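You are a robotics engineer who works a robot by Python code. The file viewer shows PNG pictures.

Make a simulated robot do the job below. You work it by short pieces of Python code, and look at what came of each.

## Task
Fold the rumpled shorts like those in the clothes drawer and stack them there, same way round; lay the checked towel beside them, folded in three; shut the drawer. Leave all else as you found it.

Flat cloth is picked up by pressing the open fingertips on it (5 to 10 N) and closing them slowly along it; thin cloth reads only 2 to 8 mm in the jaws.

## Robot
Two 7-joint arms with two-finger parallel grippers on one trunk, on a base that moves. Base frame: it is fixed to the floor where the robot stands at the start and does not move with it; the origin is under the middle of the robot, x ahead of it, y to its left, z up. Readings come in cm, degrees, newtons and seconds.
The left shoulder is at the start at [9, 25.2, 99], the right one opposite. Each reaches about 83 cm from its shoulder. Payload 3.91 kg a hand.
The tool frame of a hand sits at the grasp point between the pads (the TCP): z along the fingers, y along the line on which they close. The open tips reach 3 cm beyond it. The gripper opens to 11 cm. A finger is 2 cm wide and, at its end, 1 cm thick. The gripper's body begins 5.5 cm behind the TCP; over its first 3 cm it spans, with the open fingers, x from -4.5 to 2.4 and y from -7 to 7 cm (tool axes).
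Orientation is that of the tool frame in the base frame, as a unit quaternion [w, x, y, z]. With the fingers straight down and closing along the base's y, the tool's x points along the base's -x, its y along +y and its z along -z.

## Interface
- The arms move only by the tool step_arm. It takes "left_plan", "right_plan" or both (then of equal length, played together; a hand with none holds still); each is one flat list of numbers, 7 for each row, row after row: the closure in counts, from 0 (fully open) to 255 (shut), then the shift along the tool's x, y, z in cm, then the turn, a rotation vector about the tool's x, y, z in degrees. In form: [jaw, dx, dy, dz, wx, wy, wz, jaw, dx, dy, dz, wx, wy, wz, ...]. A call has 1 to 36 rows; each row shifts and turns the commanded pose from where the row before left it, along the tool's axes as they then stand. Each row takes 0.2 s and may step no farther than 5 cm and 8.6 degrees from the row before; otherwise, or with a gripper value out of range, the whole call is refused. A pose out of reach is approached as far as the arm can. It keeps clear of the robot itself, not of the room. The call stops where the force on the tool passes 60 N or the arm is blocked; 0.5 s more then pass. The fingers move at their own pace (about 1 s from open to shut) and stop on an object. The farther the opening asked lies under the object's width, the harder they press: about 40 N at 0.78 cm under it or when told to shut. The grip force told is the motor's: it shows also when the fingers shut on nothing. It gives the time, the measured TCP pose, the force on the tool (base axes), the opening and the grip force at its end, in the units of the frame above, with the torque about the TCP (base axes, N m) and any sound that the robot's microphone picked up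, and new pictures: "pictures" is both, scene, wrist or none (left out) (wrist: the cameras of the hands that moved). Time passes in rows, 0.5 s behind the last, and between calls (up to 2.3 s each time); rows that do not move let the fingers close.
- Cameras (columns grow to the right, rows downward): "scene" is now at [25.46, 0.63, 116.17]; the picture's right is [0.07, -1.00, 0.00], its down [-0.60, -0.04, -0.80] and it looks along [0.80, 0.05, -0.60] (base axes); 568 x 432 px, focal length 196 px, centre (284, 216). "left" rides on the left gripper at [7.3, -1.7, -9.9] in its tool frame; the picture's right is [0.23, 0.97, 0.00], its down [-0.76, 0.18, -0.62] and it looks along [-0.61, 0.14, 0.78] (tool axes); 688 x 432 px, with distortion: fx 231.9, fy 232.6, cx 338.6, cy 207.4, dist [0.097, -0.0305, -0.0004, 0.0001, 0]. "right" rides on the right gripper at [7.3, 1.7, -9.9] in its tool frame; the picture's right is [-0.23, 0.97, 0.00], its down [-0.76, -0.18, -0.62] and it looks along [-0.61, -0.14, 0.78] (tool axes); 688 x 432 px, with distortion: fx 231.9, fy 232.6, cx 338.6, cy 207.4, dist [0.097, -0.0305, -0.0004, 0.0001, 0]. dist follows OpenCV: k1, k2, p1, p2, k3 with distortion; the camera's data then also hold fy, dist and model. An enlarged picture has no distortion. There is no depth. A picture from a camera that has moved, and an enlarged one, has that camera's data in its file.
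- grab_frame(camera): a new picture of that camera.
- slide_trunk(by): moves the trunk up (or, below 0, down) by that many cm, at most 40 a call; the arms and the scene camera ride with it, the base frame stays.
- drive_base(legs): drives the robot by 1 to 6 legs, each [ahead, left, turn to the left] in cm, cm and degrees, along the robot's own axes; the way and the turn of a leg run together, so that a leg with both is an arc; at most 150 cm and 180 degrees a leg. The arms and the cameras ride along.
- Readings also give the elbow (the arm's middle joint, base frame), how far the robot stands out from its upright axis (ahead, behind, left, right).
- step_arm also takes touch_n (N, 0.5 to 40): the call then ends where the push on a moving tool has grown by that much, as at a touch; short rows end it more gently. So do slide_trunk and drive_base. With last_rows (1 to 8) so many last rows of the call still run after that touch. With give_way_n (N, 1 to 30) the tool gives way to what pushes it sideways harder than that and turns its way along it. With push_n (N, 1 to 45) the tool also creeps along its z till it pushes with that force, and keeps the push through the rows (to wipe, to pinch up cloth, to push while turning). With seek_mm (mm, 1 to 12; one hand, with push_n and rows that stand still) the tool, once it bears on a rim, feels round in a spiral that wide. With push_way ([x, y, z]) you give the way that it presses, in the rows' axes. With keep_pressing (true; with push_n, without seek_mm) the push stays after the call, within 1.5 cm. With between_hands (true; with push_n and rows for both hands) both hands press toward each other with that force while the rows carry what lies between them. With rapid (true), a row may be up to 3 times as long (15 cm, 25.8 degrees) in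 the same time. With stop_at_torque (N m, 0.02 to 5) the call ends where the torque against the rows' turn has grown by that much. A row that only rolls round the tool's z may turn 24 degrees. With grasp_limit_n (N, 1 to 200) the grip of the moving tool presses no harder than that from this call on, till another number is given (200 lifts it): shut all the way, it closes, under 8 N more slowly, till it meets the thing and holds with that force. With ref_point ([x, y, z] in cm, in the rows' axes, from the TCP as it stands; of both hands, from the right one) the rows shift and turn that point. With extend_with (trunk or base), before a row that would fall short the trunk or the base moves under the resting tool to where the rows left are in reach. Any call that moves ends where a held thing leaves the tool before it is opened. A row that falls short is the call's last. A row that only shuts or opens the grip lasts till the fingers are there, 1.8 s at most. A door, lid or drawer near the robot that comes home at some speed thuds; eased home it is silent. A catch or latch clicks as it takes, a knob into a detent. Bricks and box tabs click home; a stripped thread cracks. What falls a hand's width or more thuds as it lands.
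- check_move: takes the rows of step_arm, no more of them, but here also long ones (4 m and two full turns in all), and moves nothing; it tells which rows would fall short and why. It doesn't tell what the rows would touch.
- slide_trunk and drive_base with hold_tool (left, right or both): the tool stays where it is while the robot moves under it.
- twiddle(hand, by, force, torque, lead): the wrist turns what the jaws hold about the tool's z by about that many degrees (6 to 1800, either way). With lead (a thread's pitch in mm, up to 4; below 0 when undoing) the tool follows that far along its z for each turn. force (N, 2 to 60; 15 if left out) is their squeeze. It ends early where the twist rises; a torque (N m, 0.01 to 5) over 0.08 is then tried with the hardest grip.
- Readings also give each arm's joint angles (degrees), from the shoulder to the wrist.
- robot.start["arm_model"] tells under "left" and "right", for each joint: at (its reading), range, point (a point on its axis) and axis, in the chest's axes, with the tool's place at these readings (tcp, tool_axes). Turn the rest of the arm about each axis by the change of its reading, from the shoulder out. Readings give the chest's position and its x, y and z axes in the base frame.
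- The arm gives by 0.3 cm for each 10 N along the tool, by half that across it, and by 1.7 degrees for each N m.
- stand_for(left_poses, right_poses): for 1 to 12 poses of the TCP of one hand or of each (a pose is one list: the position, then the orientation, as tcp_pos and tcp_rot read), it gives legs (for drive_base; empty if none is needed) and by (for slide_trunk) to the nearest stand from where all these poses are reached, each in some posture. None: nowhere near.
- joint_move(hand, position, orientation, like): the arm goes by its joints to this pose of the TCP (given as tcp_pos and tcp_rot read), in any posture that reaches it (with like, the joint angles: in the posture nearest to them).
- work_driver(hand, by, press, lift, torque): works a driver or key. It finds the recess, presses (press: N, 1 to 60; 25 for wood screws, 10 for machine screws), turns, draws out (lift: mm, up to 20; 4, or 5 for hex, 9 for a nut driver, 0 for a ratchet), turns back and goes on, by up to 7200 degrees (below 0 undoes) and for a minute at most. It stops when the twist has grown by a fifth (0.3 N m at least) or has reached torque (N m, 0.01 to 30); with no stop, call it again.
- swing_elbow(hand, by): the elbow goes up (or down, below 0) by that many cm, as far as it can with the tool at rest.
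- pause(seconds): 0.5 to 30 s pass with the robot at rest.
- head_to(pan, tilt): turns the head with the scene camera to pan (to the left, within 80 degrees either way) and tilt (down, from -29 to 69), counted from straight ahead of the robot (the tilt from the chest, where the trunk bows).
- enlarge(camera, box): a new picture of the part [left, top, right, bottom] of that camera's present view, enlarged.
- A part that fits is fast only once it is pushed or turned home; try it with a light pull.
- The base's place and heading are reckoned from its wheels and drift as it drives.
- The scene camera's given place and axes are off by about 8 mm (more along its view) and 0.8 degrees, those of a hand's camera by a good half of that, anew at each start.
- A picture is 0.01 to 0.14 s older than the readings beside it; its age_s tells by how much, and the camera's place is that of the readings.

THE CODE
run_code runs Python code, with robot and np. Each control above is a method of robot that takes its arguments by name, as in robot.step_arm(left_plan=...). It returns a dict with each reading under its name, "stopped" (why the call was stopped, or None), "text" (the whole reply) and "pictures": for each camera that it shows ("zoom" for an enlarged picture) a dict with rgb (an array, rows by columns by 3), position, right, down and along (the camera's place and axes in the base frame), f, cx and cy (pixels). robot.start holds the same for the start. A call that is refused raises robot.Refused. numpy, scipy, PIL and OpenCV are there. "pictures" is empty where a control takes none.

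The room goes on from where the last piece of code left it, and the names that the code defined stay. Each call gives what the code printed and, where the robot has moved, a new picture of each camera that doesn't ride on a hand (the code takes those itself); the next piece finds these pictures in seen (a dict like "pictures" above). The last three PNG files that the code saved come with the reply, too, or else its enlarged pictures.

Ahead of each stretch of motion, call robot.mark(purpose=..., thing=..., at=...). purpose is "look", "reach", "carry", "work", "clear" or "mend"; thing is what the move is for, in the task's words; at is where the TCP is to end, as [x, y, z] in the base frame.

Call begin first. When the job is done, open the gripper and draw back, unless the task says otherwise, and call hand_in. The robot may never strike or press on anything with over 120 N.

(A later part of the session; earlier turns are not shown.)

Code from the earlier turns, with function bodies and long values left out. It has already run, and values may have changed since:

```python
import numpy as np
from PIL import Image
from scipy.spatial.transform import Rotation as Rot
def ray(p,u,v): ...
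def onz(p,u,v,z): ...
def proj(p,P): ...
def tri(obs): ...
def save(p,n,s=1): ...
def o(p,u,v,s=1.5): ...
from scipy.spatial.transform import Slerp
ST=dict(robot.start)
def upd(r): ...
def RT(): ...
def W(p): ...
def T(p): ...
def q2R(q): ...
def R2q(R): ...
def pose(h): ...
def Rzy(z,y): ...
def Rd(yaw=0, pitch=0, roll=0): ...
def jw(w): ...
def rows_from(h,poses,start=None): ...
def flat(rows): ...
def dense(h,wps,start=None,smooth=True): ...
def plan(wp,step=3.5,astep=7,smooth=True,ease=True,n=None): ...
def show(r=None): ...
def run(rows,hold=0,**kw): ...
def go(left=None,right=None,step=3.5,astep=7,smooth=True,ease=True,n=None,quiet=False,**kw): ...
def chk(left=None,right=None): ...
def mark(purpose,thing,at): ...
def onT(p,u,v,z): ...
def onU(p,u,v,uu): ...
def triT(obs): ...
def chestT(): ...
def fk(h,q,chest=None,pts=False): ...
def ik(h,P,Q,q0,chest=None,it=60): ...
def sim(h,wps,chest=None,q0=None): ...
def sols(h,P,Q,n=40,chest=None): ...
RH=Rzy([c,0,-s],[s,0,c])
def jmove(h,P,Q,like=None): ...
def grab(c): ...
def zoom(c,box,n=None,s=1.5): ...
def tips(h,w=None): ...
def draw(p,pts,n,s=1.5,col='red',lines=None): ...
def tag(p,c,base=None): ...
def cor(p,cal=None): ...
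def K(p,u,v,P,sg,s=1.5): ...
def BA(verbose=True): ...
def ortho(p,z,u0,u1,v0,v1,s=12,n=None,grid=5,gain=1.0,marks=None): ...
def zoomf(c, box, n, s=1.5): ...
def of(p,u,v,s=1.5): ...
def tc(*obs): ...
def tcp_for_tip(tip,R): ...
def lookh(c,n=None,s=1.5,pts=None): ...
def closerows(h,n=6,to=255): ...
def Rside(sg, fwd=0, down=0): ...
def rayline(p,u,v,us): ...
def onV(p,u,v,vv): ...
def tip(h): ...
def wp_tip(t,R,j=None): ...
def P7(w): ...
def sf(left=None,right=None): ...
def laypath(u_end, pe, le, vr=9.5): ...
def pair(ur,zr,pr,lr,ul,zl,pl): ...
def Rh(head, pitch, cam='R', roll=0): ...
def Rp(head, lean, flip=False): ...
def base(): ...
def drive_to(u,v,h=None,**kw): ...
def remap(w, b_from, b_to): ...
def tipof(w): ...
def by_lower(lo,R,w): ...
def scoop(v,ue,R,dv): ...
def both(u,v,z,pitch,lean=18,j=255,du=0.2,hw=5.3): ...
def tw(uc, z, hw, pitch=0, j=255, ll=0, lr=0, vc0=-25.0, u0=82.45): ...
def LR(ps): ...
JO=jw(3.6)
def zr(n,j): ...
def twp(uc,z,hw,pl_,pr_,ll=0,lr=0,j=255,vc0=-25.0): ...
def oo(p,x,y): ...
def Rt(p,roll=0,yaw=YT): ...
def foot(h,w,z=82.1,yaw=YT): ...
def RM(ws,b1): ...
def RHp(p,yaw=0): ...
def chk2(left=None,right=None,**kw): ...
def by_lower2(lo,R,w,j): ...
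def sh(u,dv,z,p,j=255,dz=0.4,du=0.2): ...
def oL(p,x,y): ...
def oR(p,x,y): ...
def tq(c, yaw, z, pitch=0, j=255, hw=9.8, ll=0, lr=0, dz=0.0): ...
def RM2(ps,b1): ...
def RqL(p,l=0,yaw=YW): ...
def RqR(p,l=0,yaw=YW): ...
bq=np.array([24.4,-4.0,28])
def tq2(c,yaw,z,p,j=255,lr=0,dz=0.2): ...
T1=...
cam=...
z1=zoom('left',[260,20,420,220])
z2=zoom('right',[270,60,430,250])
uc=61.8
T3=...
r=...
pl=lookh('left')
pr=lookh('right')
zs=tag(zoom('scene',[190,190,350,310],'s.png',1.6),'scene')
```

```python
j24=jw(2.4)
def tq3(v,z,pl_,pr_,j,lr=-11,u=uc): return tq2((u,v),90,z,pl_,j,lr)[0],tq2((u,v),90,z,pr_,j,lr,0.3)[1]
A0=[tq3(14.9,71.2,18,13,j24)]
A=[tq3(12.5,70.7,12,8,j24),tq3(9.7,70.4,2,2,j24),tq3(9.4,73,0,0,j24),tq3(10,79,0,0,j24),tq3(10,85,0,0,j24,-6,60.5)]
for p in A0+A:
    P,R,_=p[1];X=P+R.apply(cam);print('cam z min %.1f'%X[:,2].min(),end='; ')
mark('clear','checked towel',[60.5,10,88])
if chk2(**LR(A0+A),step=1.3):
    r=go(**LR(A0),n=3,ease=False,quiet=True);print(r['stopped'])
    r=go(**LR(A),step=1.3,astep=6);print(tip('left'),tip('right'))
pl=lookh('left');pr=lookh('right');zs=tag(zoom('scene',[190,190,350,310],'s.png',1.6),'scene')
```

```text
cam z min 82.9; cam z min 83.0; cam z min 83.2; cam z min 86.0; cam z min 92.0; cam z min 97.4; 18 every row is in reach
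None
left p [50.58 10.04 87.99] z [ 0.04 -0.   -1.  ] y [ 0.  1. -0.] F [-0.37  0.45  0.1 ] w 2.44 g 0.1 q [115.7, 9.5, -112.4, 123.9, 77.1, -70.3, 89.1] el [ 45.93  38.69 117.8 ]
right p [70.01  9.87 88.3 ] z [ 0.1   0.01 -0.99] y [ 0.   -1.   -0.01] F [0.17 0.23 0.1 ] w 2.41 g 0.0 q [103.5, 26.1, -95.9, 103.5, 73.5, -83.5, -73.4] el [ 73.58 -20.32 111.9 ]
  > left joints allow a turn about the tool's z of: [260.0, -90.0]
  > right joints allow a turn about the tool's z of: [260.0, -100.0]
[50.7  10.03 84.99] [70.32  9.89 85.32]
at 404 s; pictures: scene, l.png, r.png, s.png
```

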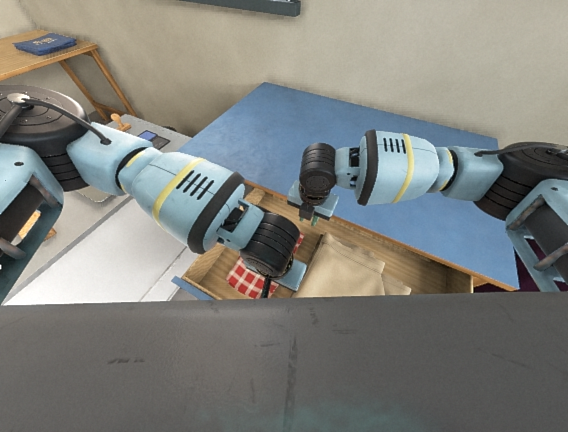

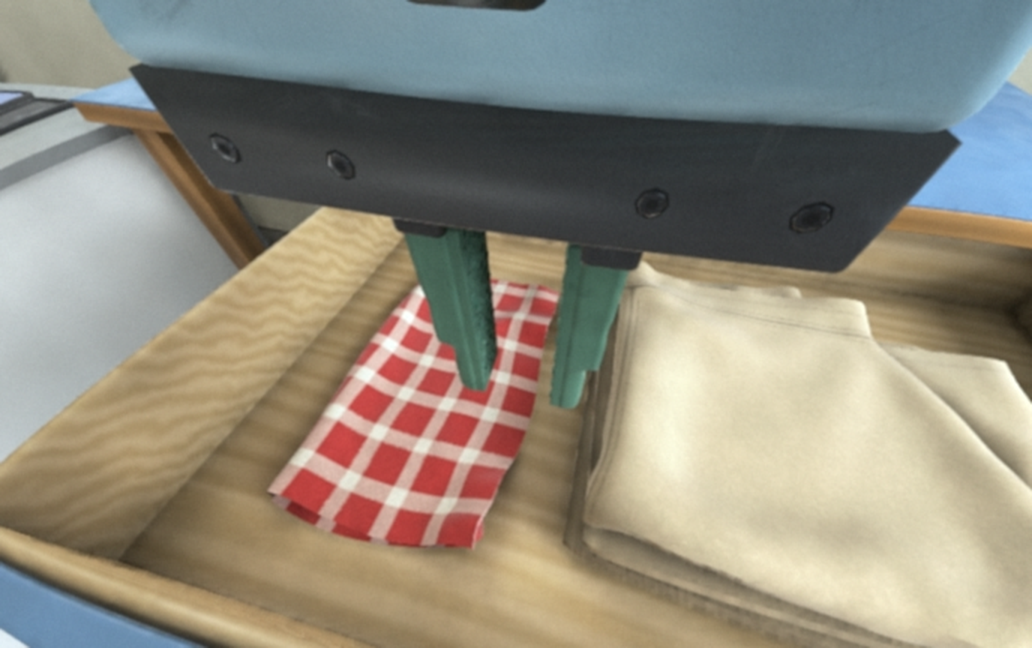

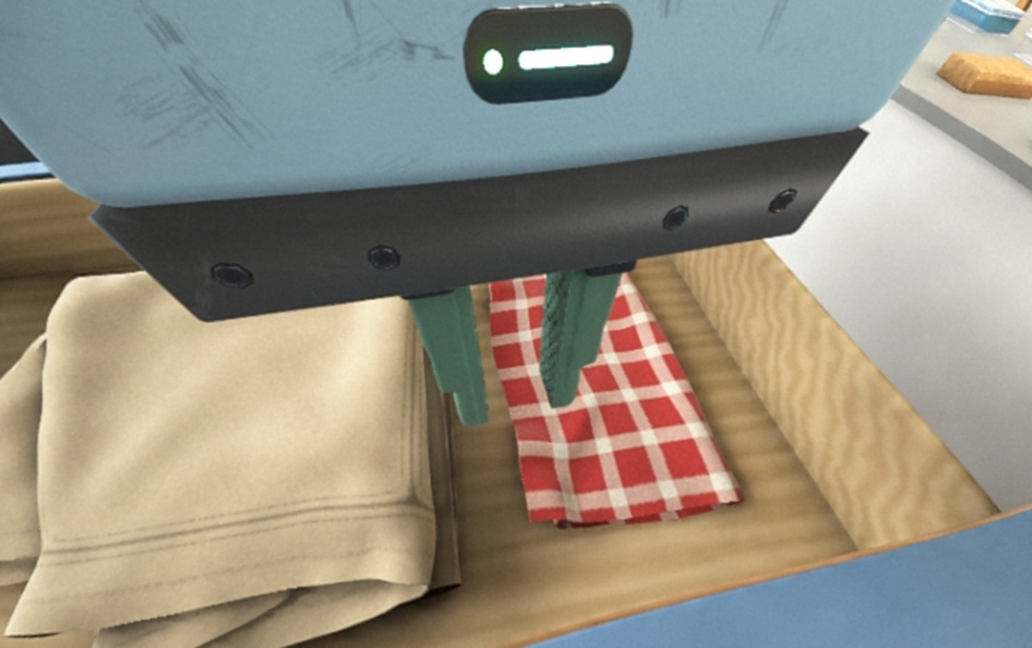

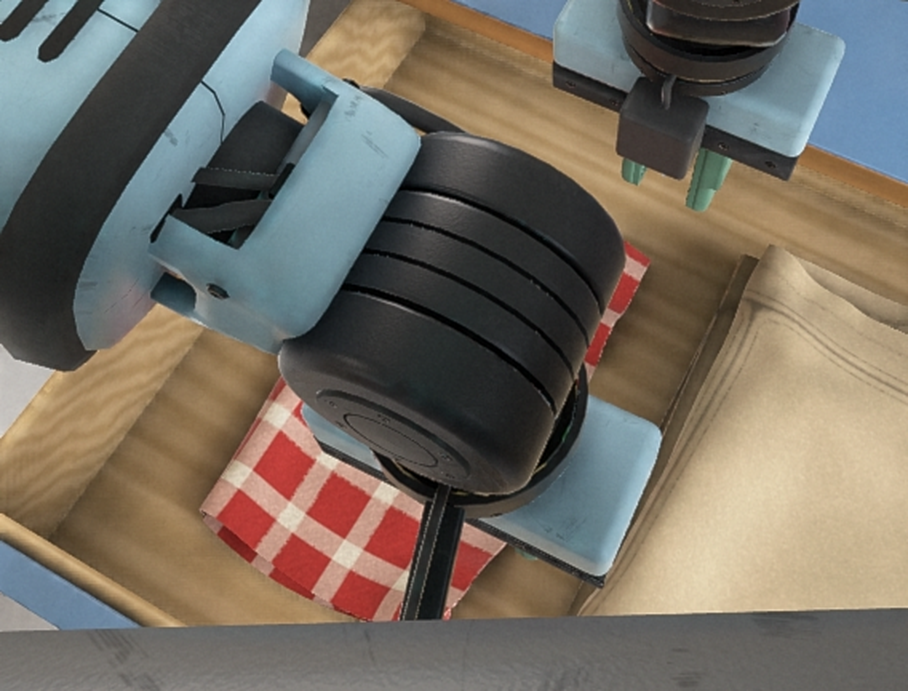

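```python
z1=zoom('left',[330,55,520,180]);Image.fromarray(z1['rgb']).rotate(180).resize((1032,648)).save('l.png')
z2=zoom('right',[180,65,360,180]);Image.fromarray(z2['rgb']).rotate(180).resize((1032,648)).save('r.png')
a=ortho(pl,69.8,42,80,0,34,16);b=ortho(pr,69.8,42,80,0,34,16)
im=Image.new('RGB',(a.width*2,a.height));im.paste(a,(0,0));im.paste(b,(a.width,0));im.save('o.png')
```

```text
at 404 s; pictures: l.png, r.png, o.png
```

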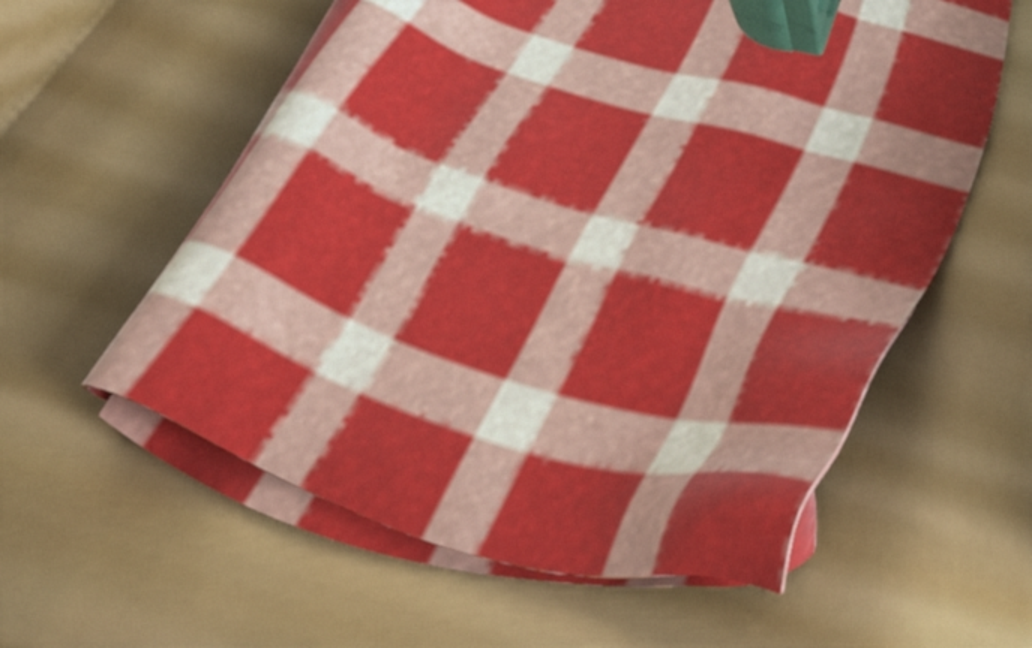

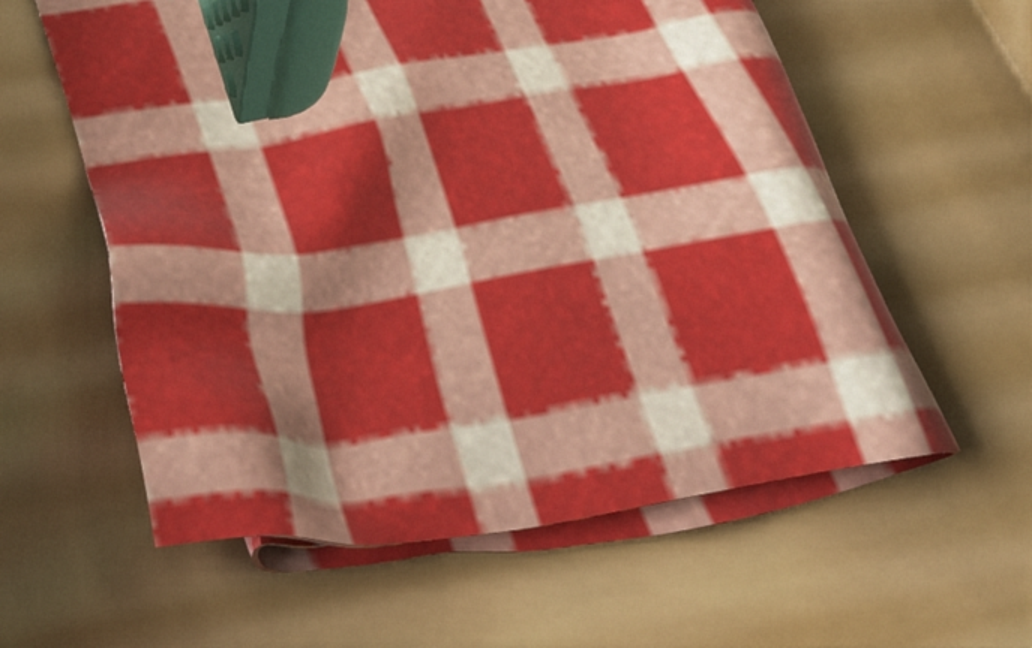

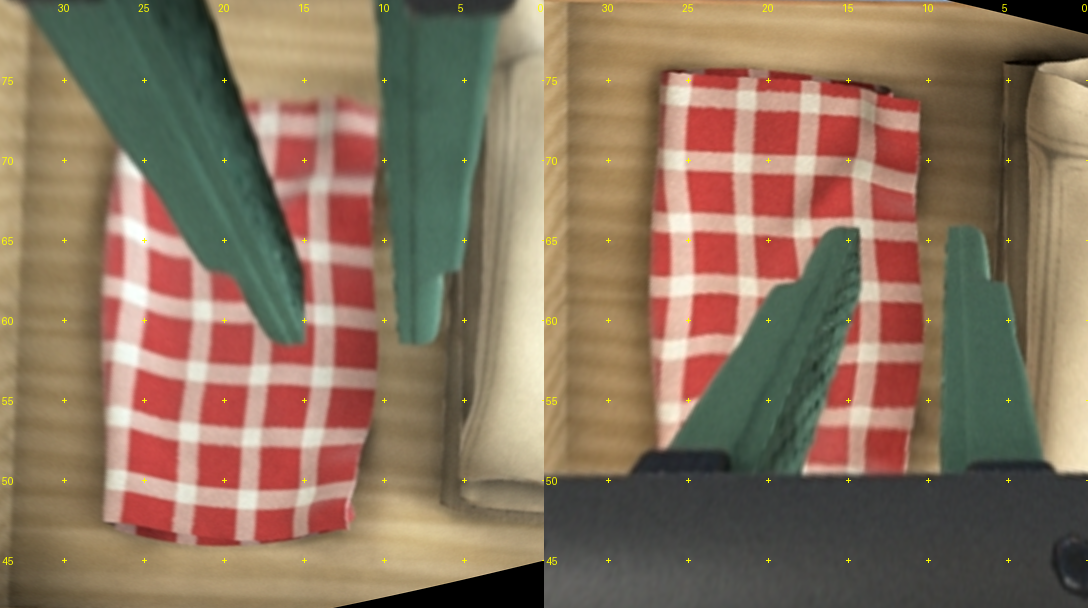

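```python
b0=base();b1=np.array([5.2,0.3,0.0])
print([np.round(tipof(remap((*pose(h),0),b0,b1)),1) for h in('left','right')])
HL=[([33,2,84],RHp(45,10),JO),([30,1,77],RHp(24,0),JO),([30.2,0,74.3],RH,JO),([34.6,0,72.8],RH,JO),([54,-0.5,72.8],RH,255),([73.8,-1,72.8],RH,255)]
rr=chk(left=RM(HL,b1))
mark('reach','clothes drawer handle',[34.8,0.8,88])
drive_to(*b1);b0=base()
zs=tag(zoom('scene',[140,160,420,300],'s.png',1.8),'scene');ortho(zs,72,36,84,-42,40,12,'o.png')
```

```text
[array([34.8,  0.8, 85. ]), array([52.2, -8.4, 85.3])]
left hand would fall short: row 2, 3, 4, 6 (row 2: the arm would meet the robot's body; short by 5.1 cm and 16.0 degrees; the last pose is in reach with the trunk moved by -10.0 cm; with extend_with the robot looks for a place from which the rows are in reach)
left p [34.61  1.05 87.96] z [ 0.04 -0.02 -1.  ] y [0.45 0.89 0.  ] F [-0.37  0.45  0.2 ] w 2.44 g 0.1 q [115.7, 9.5, -112.4, 123.9, 77.1, -70.3, 89.0] el [ 43.61  28.64 117.82]
right p [51.8  -7.98 88.3 ] z [ 0.09 -0.04 -0.99] y [-0.45 -0.89 -0.01] F [0.35 0.36 0.3 ] w 2.41 g 0.1 q [103.5, 26.0, -95.9, 103.5, 73.5, -83.5, -73.4] el [ 41.42 -36.52 111.9 ]
base [5.42 0.71 0.2 ]
at 406 s; pictures: scene, s.png, o.png
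```

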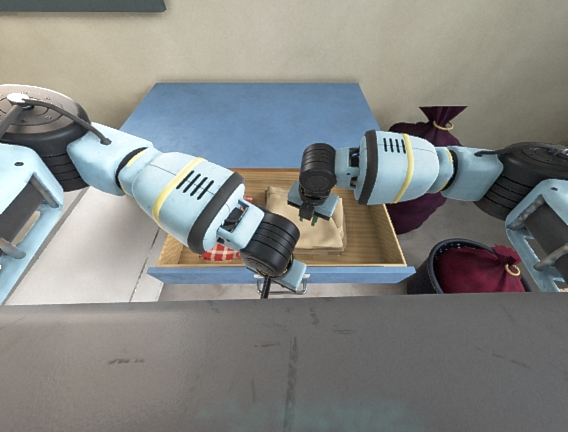

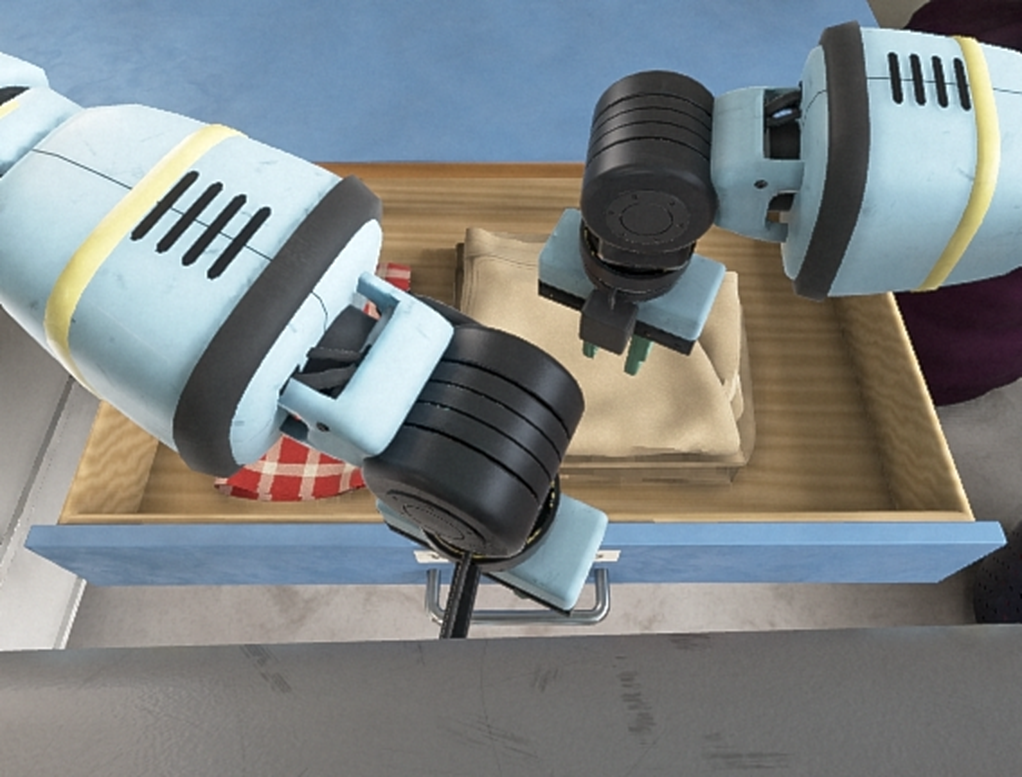

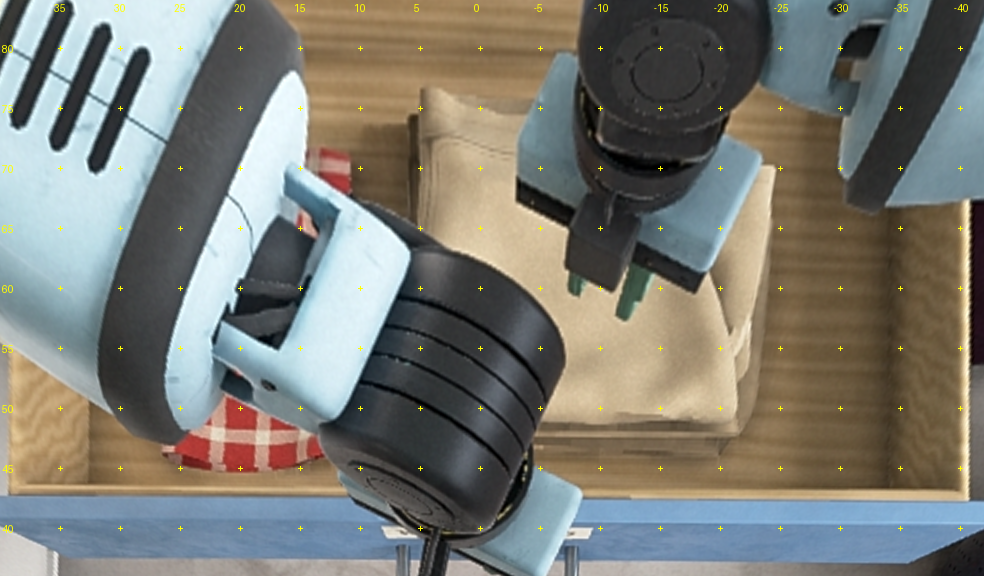

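```python
Rl0=pose('left')[1]
def mix(A,B,s): return Slerp([0,1],Rot.concatenate([A,B]))(s)
cands={
'a':[([33,3,84.5],mix(Rl0,RHp(24,-18),0.5),JO),([30.5,3,79],RHp(24,-18),JO),([29.8,0.3,74.4],RH,JO)],
'b':[([32.5,1,81],mix(Rl0,RHp(30,-10),0.55),JO),([30.3,0.5,76],RHp(30,-10),JO),([29.9,0,74.3],RHp(25,-4),JO)],
'c':[([32,2,80],mix(Rl0,RHp(35,-15),0.6),JO),([30.6,0.5,75.3],RHp(35,-10),JO)]}
for k,v in cands.items():
    print(k);chk2(left=v+[([33.4,0,72.85],v[-1][1],JO)],step=3,astep=7.5)
    chk(left=v+[([33.4,0,72.85],v[-1][1],JO),([53,-0.4,72.85],v[-1][1],255),([72.6,-0.8,72.85],v[-1][1],255)])
```

```text
a
20 left hand would fall short: row 14, 15, 16, 17, 18 (row 14: joint 3, 6 at its end (1 is at the shoulder); short by 0.9 cm and 7.0 degrees; another posture of the arm reaches the last pose; with extend_with the robot looks for a place from which the rows are in reach)
left hand would fall short: row 2, 3, 4 (row 2: joint 3, 6 at its end (1 is at the shoulder); short by 1.8 cm and 14.0 degrees; another posture of the arm reaches the last pose; with extend_with the robot looks for a place from which the rows are in reach)
b
17 left hand would fall short: row 14, 15 (row 14: joint 3, 6 at its end (1 is at the shoulder); short by 0.4 cm and 2.0 degrees; another posture of the arm reaches the last pose; with extend_with the robot looks for a place from which the rows are in reach)
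left hand would fall short: row 3 (row 3: joint 3, 6 at its end (1 is at the shoulder); short by 1.8 cm and 8.0 degrees; another posture of the arm reaches the last pose; with extend_with the robot looks for a place from which the rows are in reach)
c
15 every row is in reach
every row is in reach
at 406 s; pictures: scene
```

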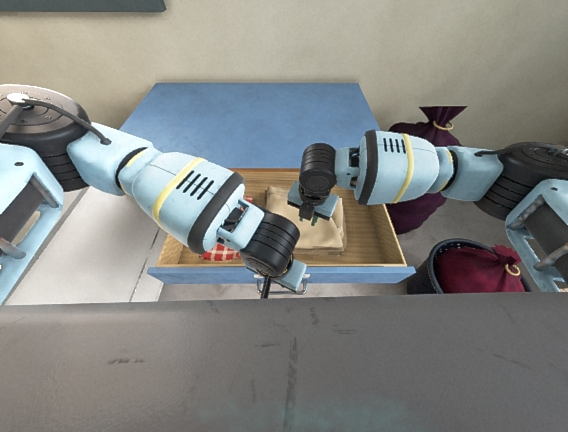

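```python
RH3=RHp(35,0);j28=jw(2.8)
L=[([32.2,1.5,80.5],mix(Rl0,RHp(35,-6),0.6),j28),([30.2,0,75.35],RH3,j28)]
Rr0=pose('right')[1];Rrest=Rd(90,35,10)
R_=[([47,-18,92],mix(Rr0,Rrest,0.55),jw(4)),([43,-29,94],Rrest,jw(5))]
ok=chk2(L,R_,step=3,astep=7.5)
rr=chk(left=L+[([32.9,0,73.45],RH3,j28),([53,-0.4,73.45],RH3,255),([72.2,-0.8,73.45],RH3,255)])
if ok and 'short' not in rr['text']:
    mark('reach','clothes drawer handle',[32.9,0,73.45])
    r=go(left=L,right=R_,step=3,astep=7.5)
    pl=tag(grab('left'),'left');draw(cor(pl),W(np.array([[34.3,-7.2,72.5],[34.3,0,72.5],[34.3,6.3,72.5]])),None,1.5).rotate(90,expand=True).save('l.png')
    zs=tag(zoom('scene',[170,165,380,285],'s.png',1.9),'scene');ortho(zs,72,40,82,-30,34,15,'o.png')
```

```text
13 right hand would fall short: row 12, 13 (row 12: joint 4 at its end (1 is at the shoulder); short by 1.7 cm and 4.0 degrees; the last pose is in reach with the trunk moved by 5.0 cm; with extend_with the robot looks for a place from which the rows are in reach)
every row is in reach
at 406 s; pictures: scene
```

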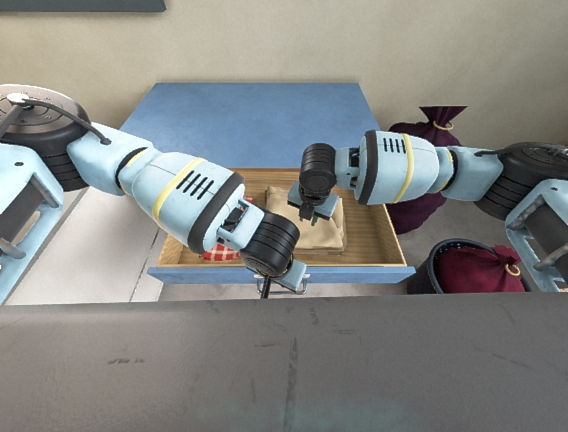

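```python
Rrest=Rd(90,20,5)
R_=[([49,-19,91],mix(Rr0,Rrest,0.55),jw(4)),([46,-31,92],Rrest,jw(5))]
if chk2(L,R_,step=3,astep=7.5):
    mark('reach','clothes drawer handle',[32.9,0,73.45])
    r=go(left=L,right=R_,step=3,astep=7.5)
    pl=tag(grab('left'),'left');draw(cor(pl),W(np.array([[34.3,-7.2,72.5],[34.3,0,72.5],[34.3,6.3,72.5]])),None,1.5).rotate(90,expand=True).save('l.png')
    zs=tag(zoom('scene',[170,165,380,285],'s.png',1.9),'scene');ortho(zs,72,40,82,-30,34,15,'o.png')
```

```text
13 every row is in reach
left p [30.28  0.07 75.37] z [ 0.82 -0.   -0.57] y [ 0.57 -0.    0.82] F [-0.74  0.9   0.1 ] w 2.74 g 0.1 q [84.7, -14.4, -141.4, 112.6, 16.7, -115.4, 58.7] el [ 37.27  15.74 100.21]
right p [ 46.1  -30.99  91.99] z [ 0.34  0.09 -0.94] y [-0.94  0.   -0.34] F [0.68 0.2  0.1 ] w 4.85 g 0.0 q [96.2, 77.5, -87.5, 133.2, 63.0, -67.4, -30.2] el [ 20.48 -56.47 114.5 ]
  > left joints allow a turn about the tool's z of: [20.0, -110.0]
  > right joints allow a turn about the tool's z of: [200.0, -140.0]
at 409 s; pictures: scene, l.png, s.png, o.png
```

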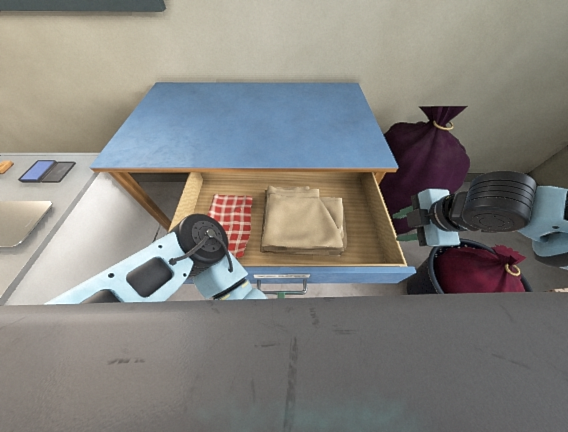

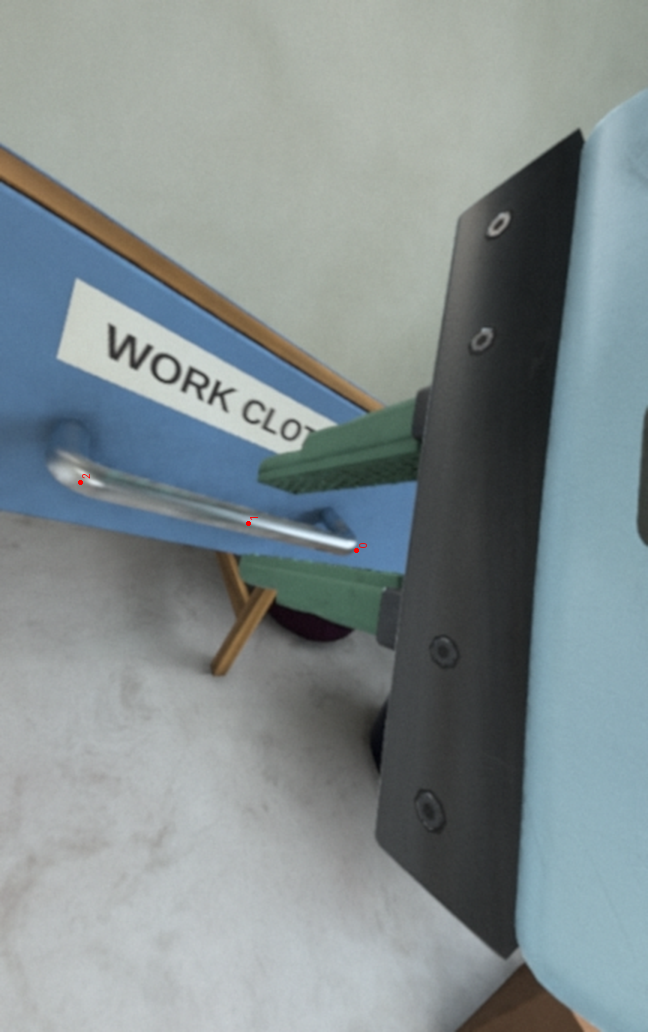

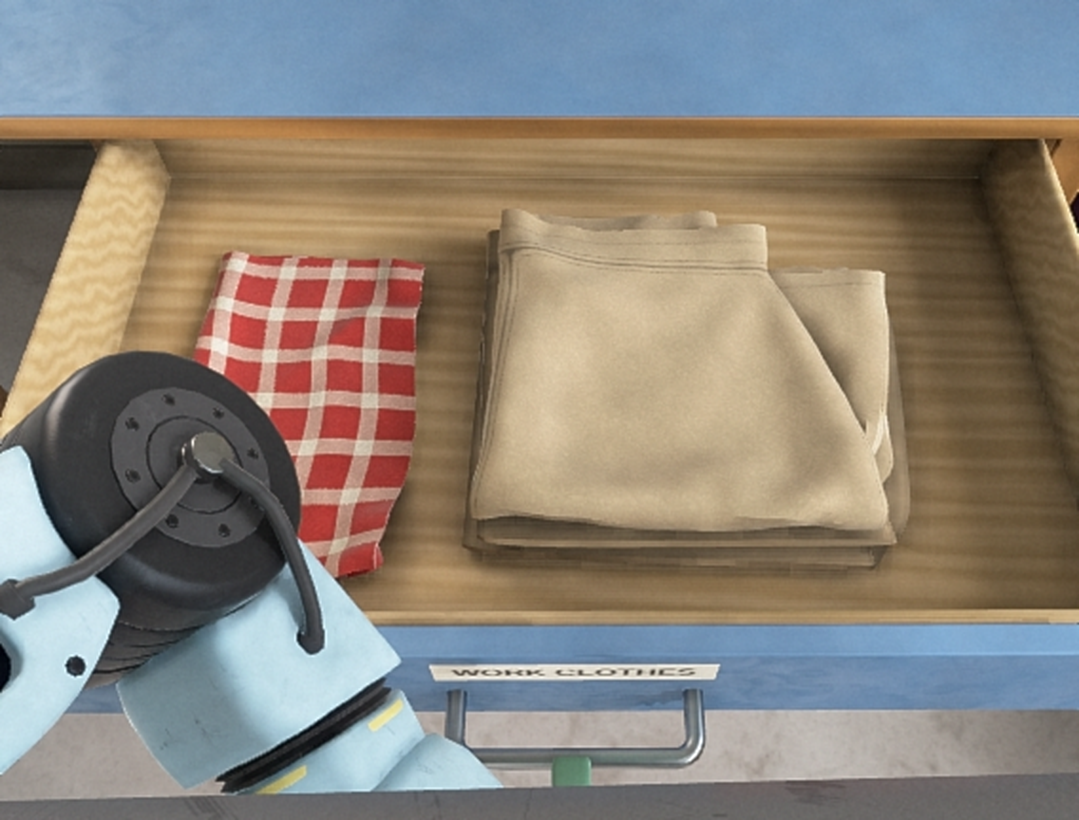

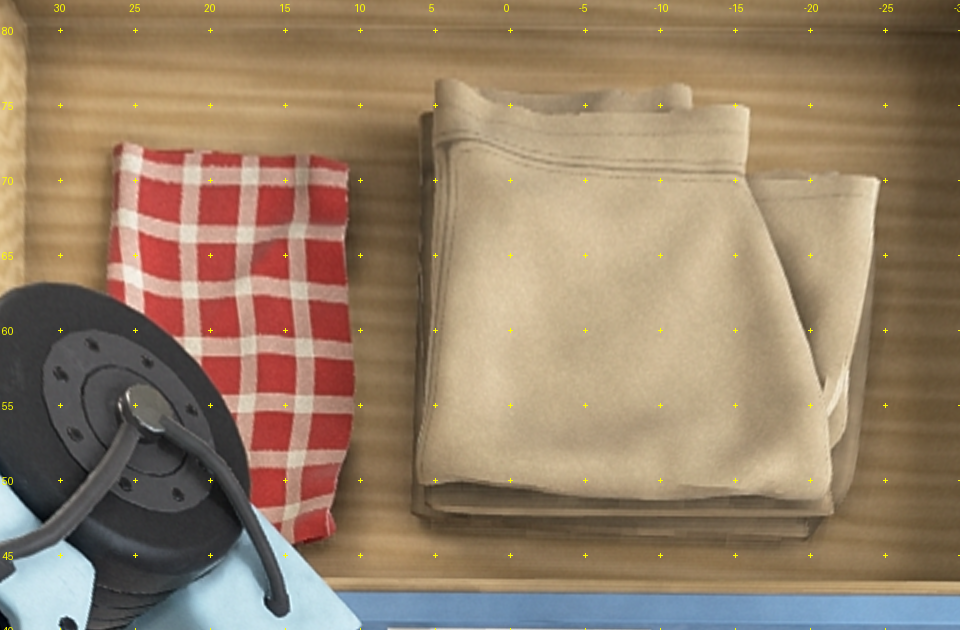

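```python
r=go(left=[([32.95,0,73.55],RH3,j28)],step=1.5,quiet=True);print(r['stopped'],T(ST['left_ft_force']))
r=run({'left':[[255,0,0,0,0,0,0]]});print(ST['left_gripper_width'],T(ST['left_ft_force']),r['stopped'])
if 0.8<ST['left_gripper_width']<1.6:
    mark('work','clothes drawer',[71.9,-0.8,73.5])
    p,R=pose('left')
    r=go(left=[(p+[36,-0.8,0],R,255)],step=2.2,give_way_n=8)
    zoom('scene',[170,140,400,230],'s.png',1.7)
```

```text
None [-0.61  0.72  0.  ]
1.18 [1.17 0.99 4.7 ] None
left p [68.11 -0.98 73.56] z [ 0.81 -0.   -0.58] y [ 0.58 -0.    0.81] F [-15.84   5.09   5.  ] w 1.18 g 39.4 q [91.0, -6.3, -124.8, 52.8, 19.2, -51.3, 23.3] el [ 40.11  19.71 103.6 ]
right p [ 45.93 -30.99  92.06] z [ 0.34  0.09 -0.94] y [-0.94  0.   -0.34] F [ 0.51 -0.02  0.1 ] w 4.85 g 0.0 q [96.0, 77.4, -87.7, 133.0, 62.8, -67.4, -30.1] el [ 20.58 -56.45 114.6 ]
  > left joints allow a turn about the tool's z of: [210.0, -200.0]
at 416 s; pictures: scene, s.png
```

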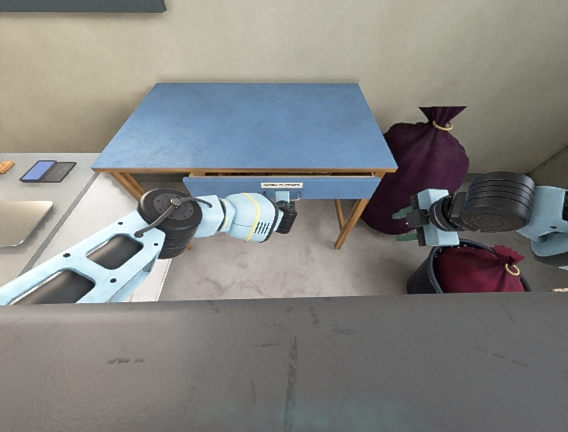

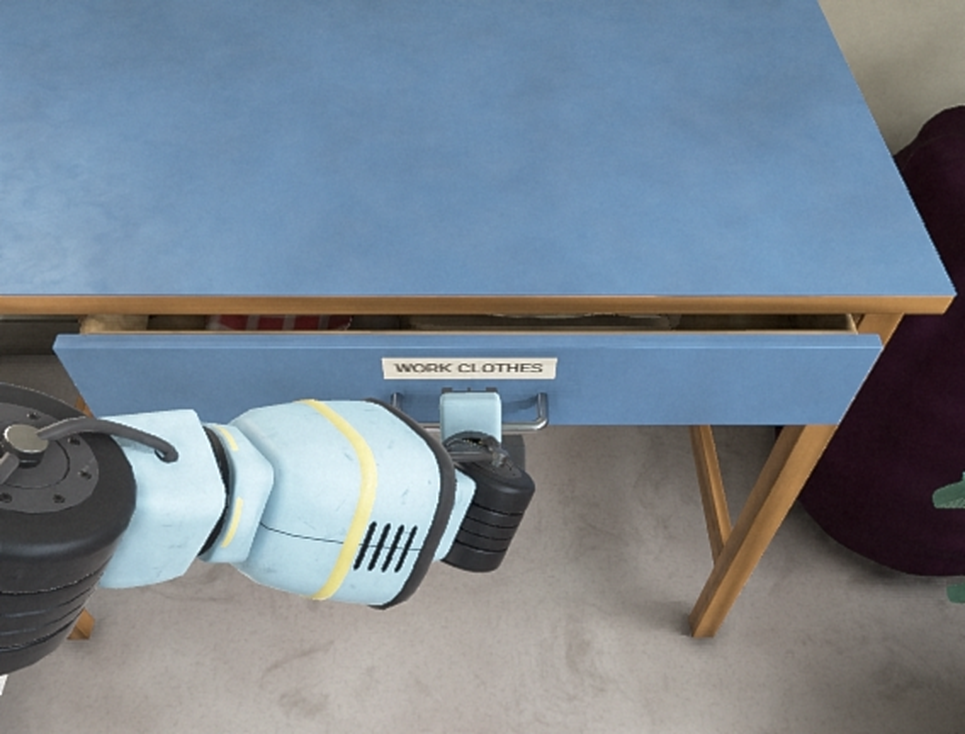

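```python
p,R=pose('left')
dd=R.inv().apply(np.array([1,-0.02,0]))
steps=[0.35,0.35,0.35,0.3,0.3,0.25,0.2,0.2]+[0.14]*22
r=run({'left':[[255,*(dd*s),0,0,0] for s in steps]},touch_n=14);show(r)
pl=tag(grab('left'),'left');Image.fromarray(pl['rgb']).resize((1032,648)).rotate(90,expand=True).save('l.png');zoom('scene',[170,140,400,230],'s.png',1.7);
```

```text
STOPPED: stopped in row 24 (left hand): the force on the tool changed by as much as was asked; the commanded pose now lies on the row's line, as far along as the tool got
left p [72.03 -1.12 73.59] z [ 0.81 -0.   -0.58] y [ 0.58 -0.    0.81] F [-8.11  2.82  4.6 ] w 1.18 g 39.5 q [86.8, -10.8, -119.2, 35.4, 20.8, -41.8, 13.4] el [ 38.63  16.97 101.91]
right p [ 45.94 -31.03  92.04] z [ 0.34  0.09 -0.94] y [-0.94  0.   -0.34] F [ 0.3   0.04 -0.1 ] w 4.85 g 0.1 q [96.1, 77.4, -87.6, 133.1, 62.9, -67.4, -30.2] el [ 20.46 -56.46 114.49]
  > left joints allow a turn about the tool's z of: [200.0, -200.0]
  > heard: thud
  > stopped in row 24 (left hand): the force on the tool changed by as much as was asked; the commanded pose now lies on the row's line, as far along as the tool got
at 421 s; pictures: scene, l.png, s.png
```

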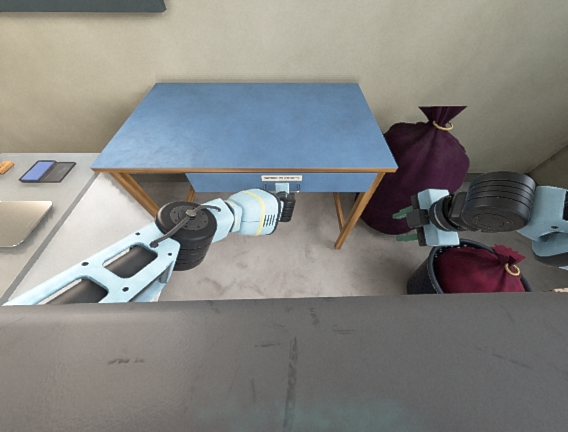

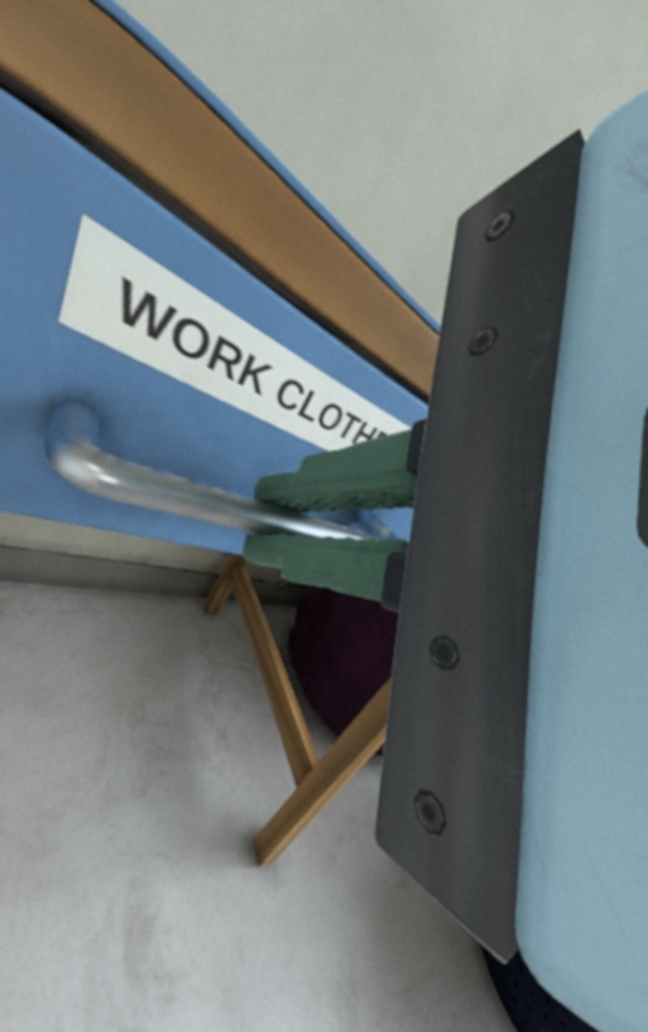

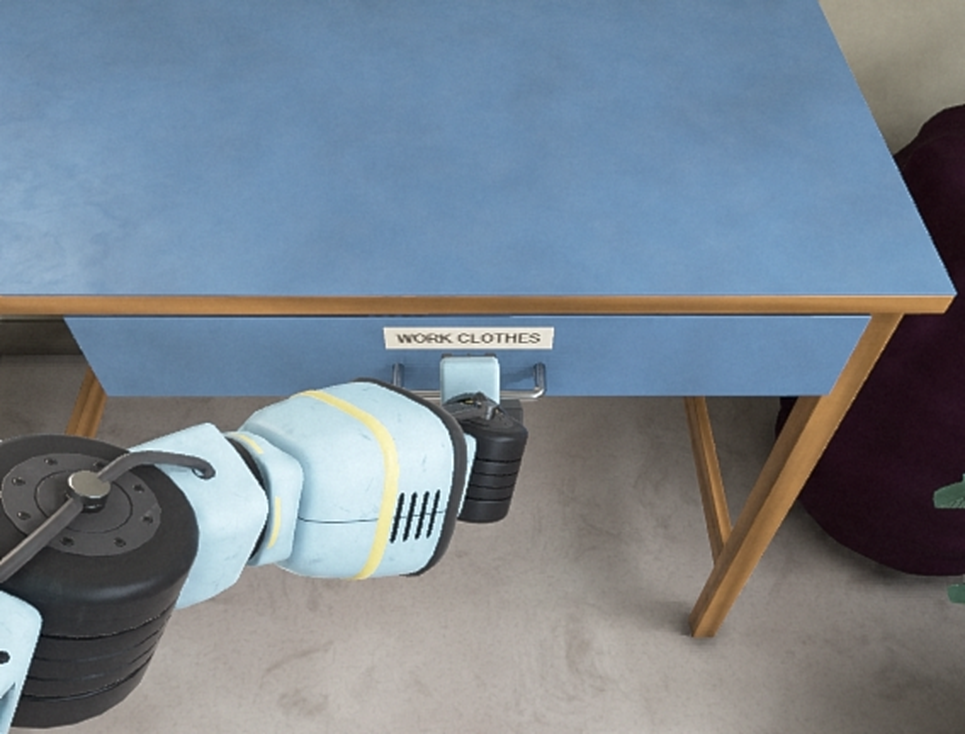

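```python
mark('clear','clothes drawer handle',[48,22,88])
r=run({'left':[[j28,0,0,0,0,0,0]]});print(r['stopped'],ST['left_gripper_width'],T(ST['left_ft_force']))
p,R=pose('left');zax=R.as_matrix()[:,2]
L=[(p-4.5*zax,R,j28),([59,7,82],RHp(38,-4),jw(4)),([49,22,88],RHp(45,-6),jw(5))]
if chk2(left=L,step=3):
    r=go(left=L,step=3)
zoom('scene',[170,140,400,230],'s.png',1.7)
ps=tag(grab('scene'),'scene');ortho(ps,82.5,66,110,-48,42,11,'o.png');
```

```text
None 2.77 [-0.91  0.67  0.1 ]
14 every row is in reach
left p [48.89 22.07 87.8 ] z [ 0.71 -0.07 -0.7 ] y [ 0.69 -0.06  0.72] F [-0.64  0.91 -0.2 ] w 5.11 g 0.1 q [111.6, 52.9, -125.7, 135.5, 11.4, -68.6, 13.9] el [ 32.14  50.88 114.9 ]
right p [ 46.1  -31.03  91.98] z [ 0.34  0.09 -0.94] y [-0.94  0.   -0.34] F [ 0.23 -0.17  0.  ] w 4.85 g 0.0 q [96.3, 77.5, -87.5, 133.2, 63.1, -67.6, -30.2] el [ 20.48 -56.46 114.4 ]
  > left joints allow a turn about the tool's z of: [200.0, -270.0]
at 426 s; pictures: scene, s.png, o.png
```

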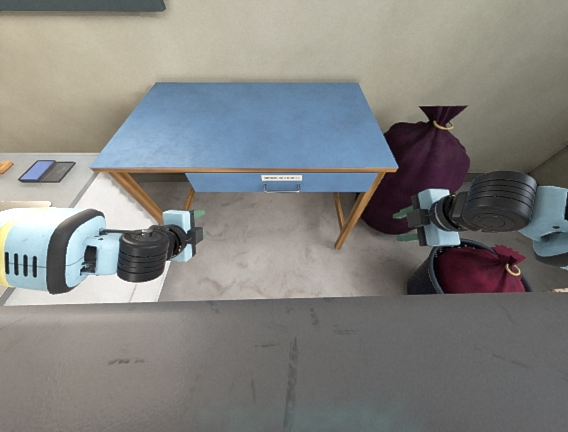

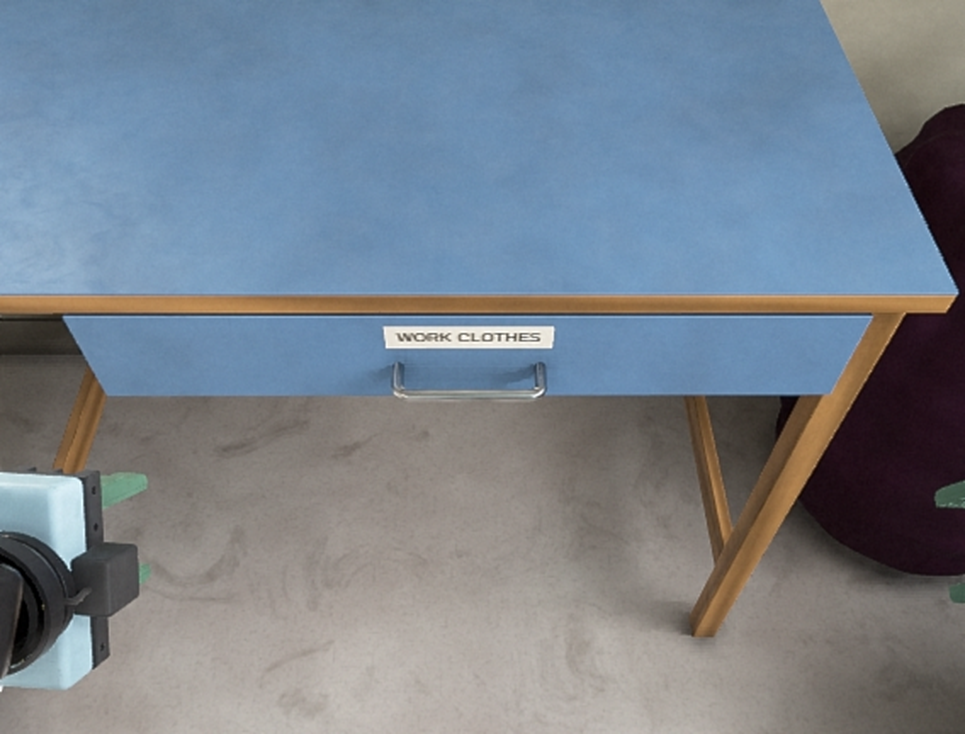

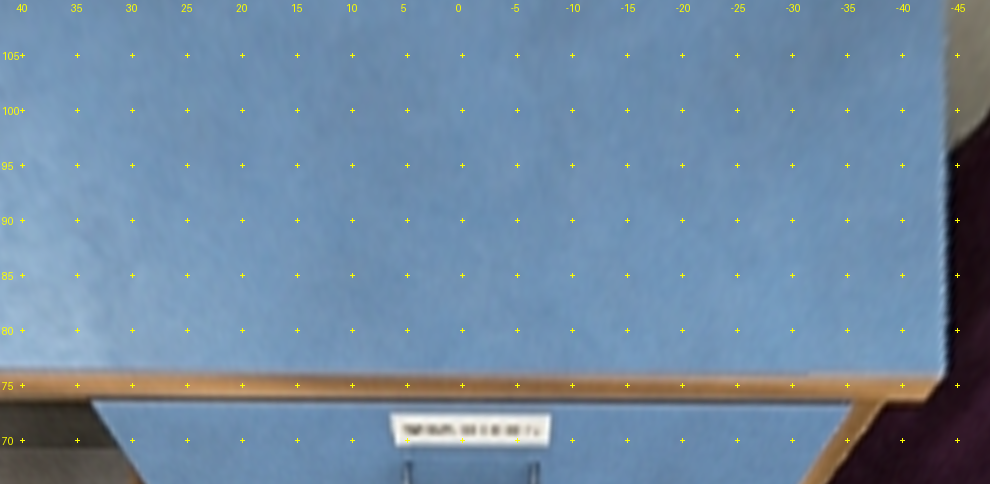

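Request:
hand_in()

```text
Handed in.
```

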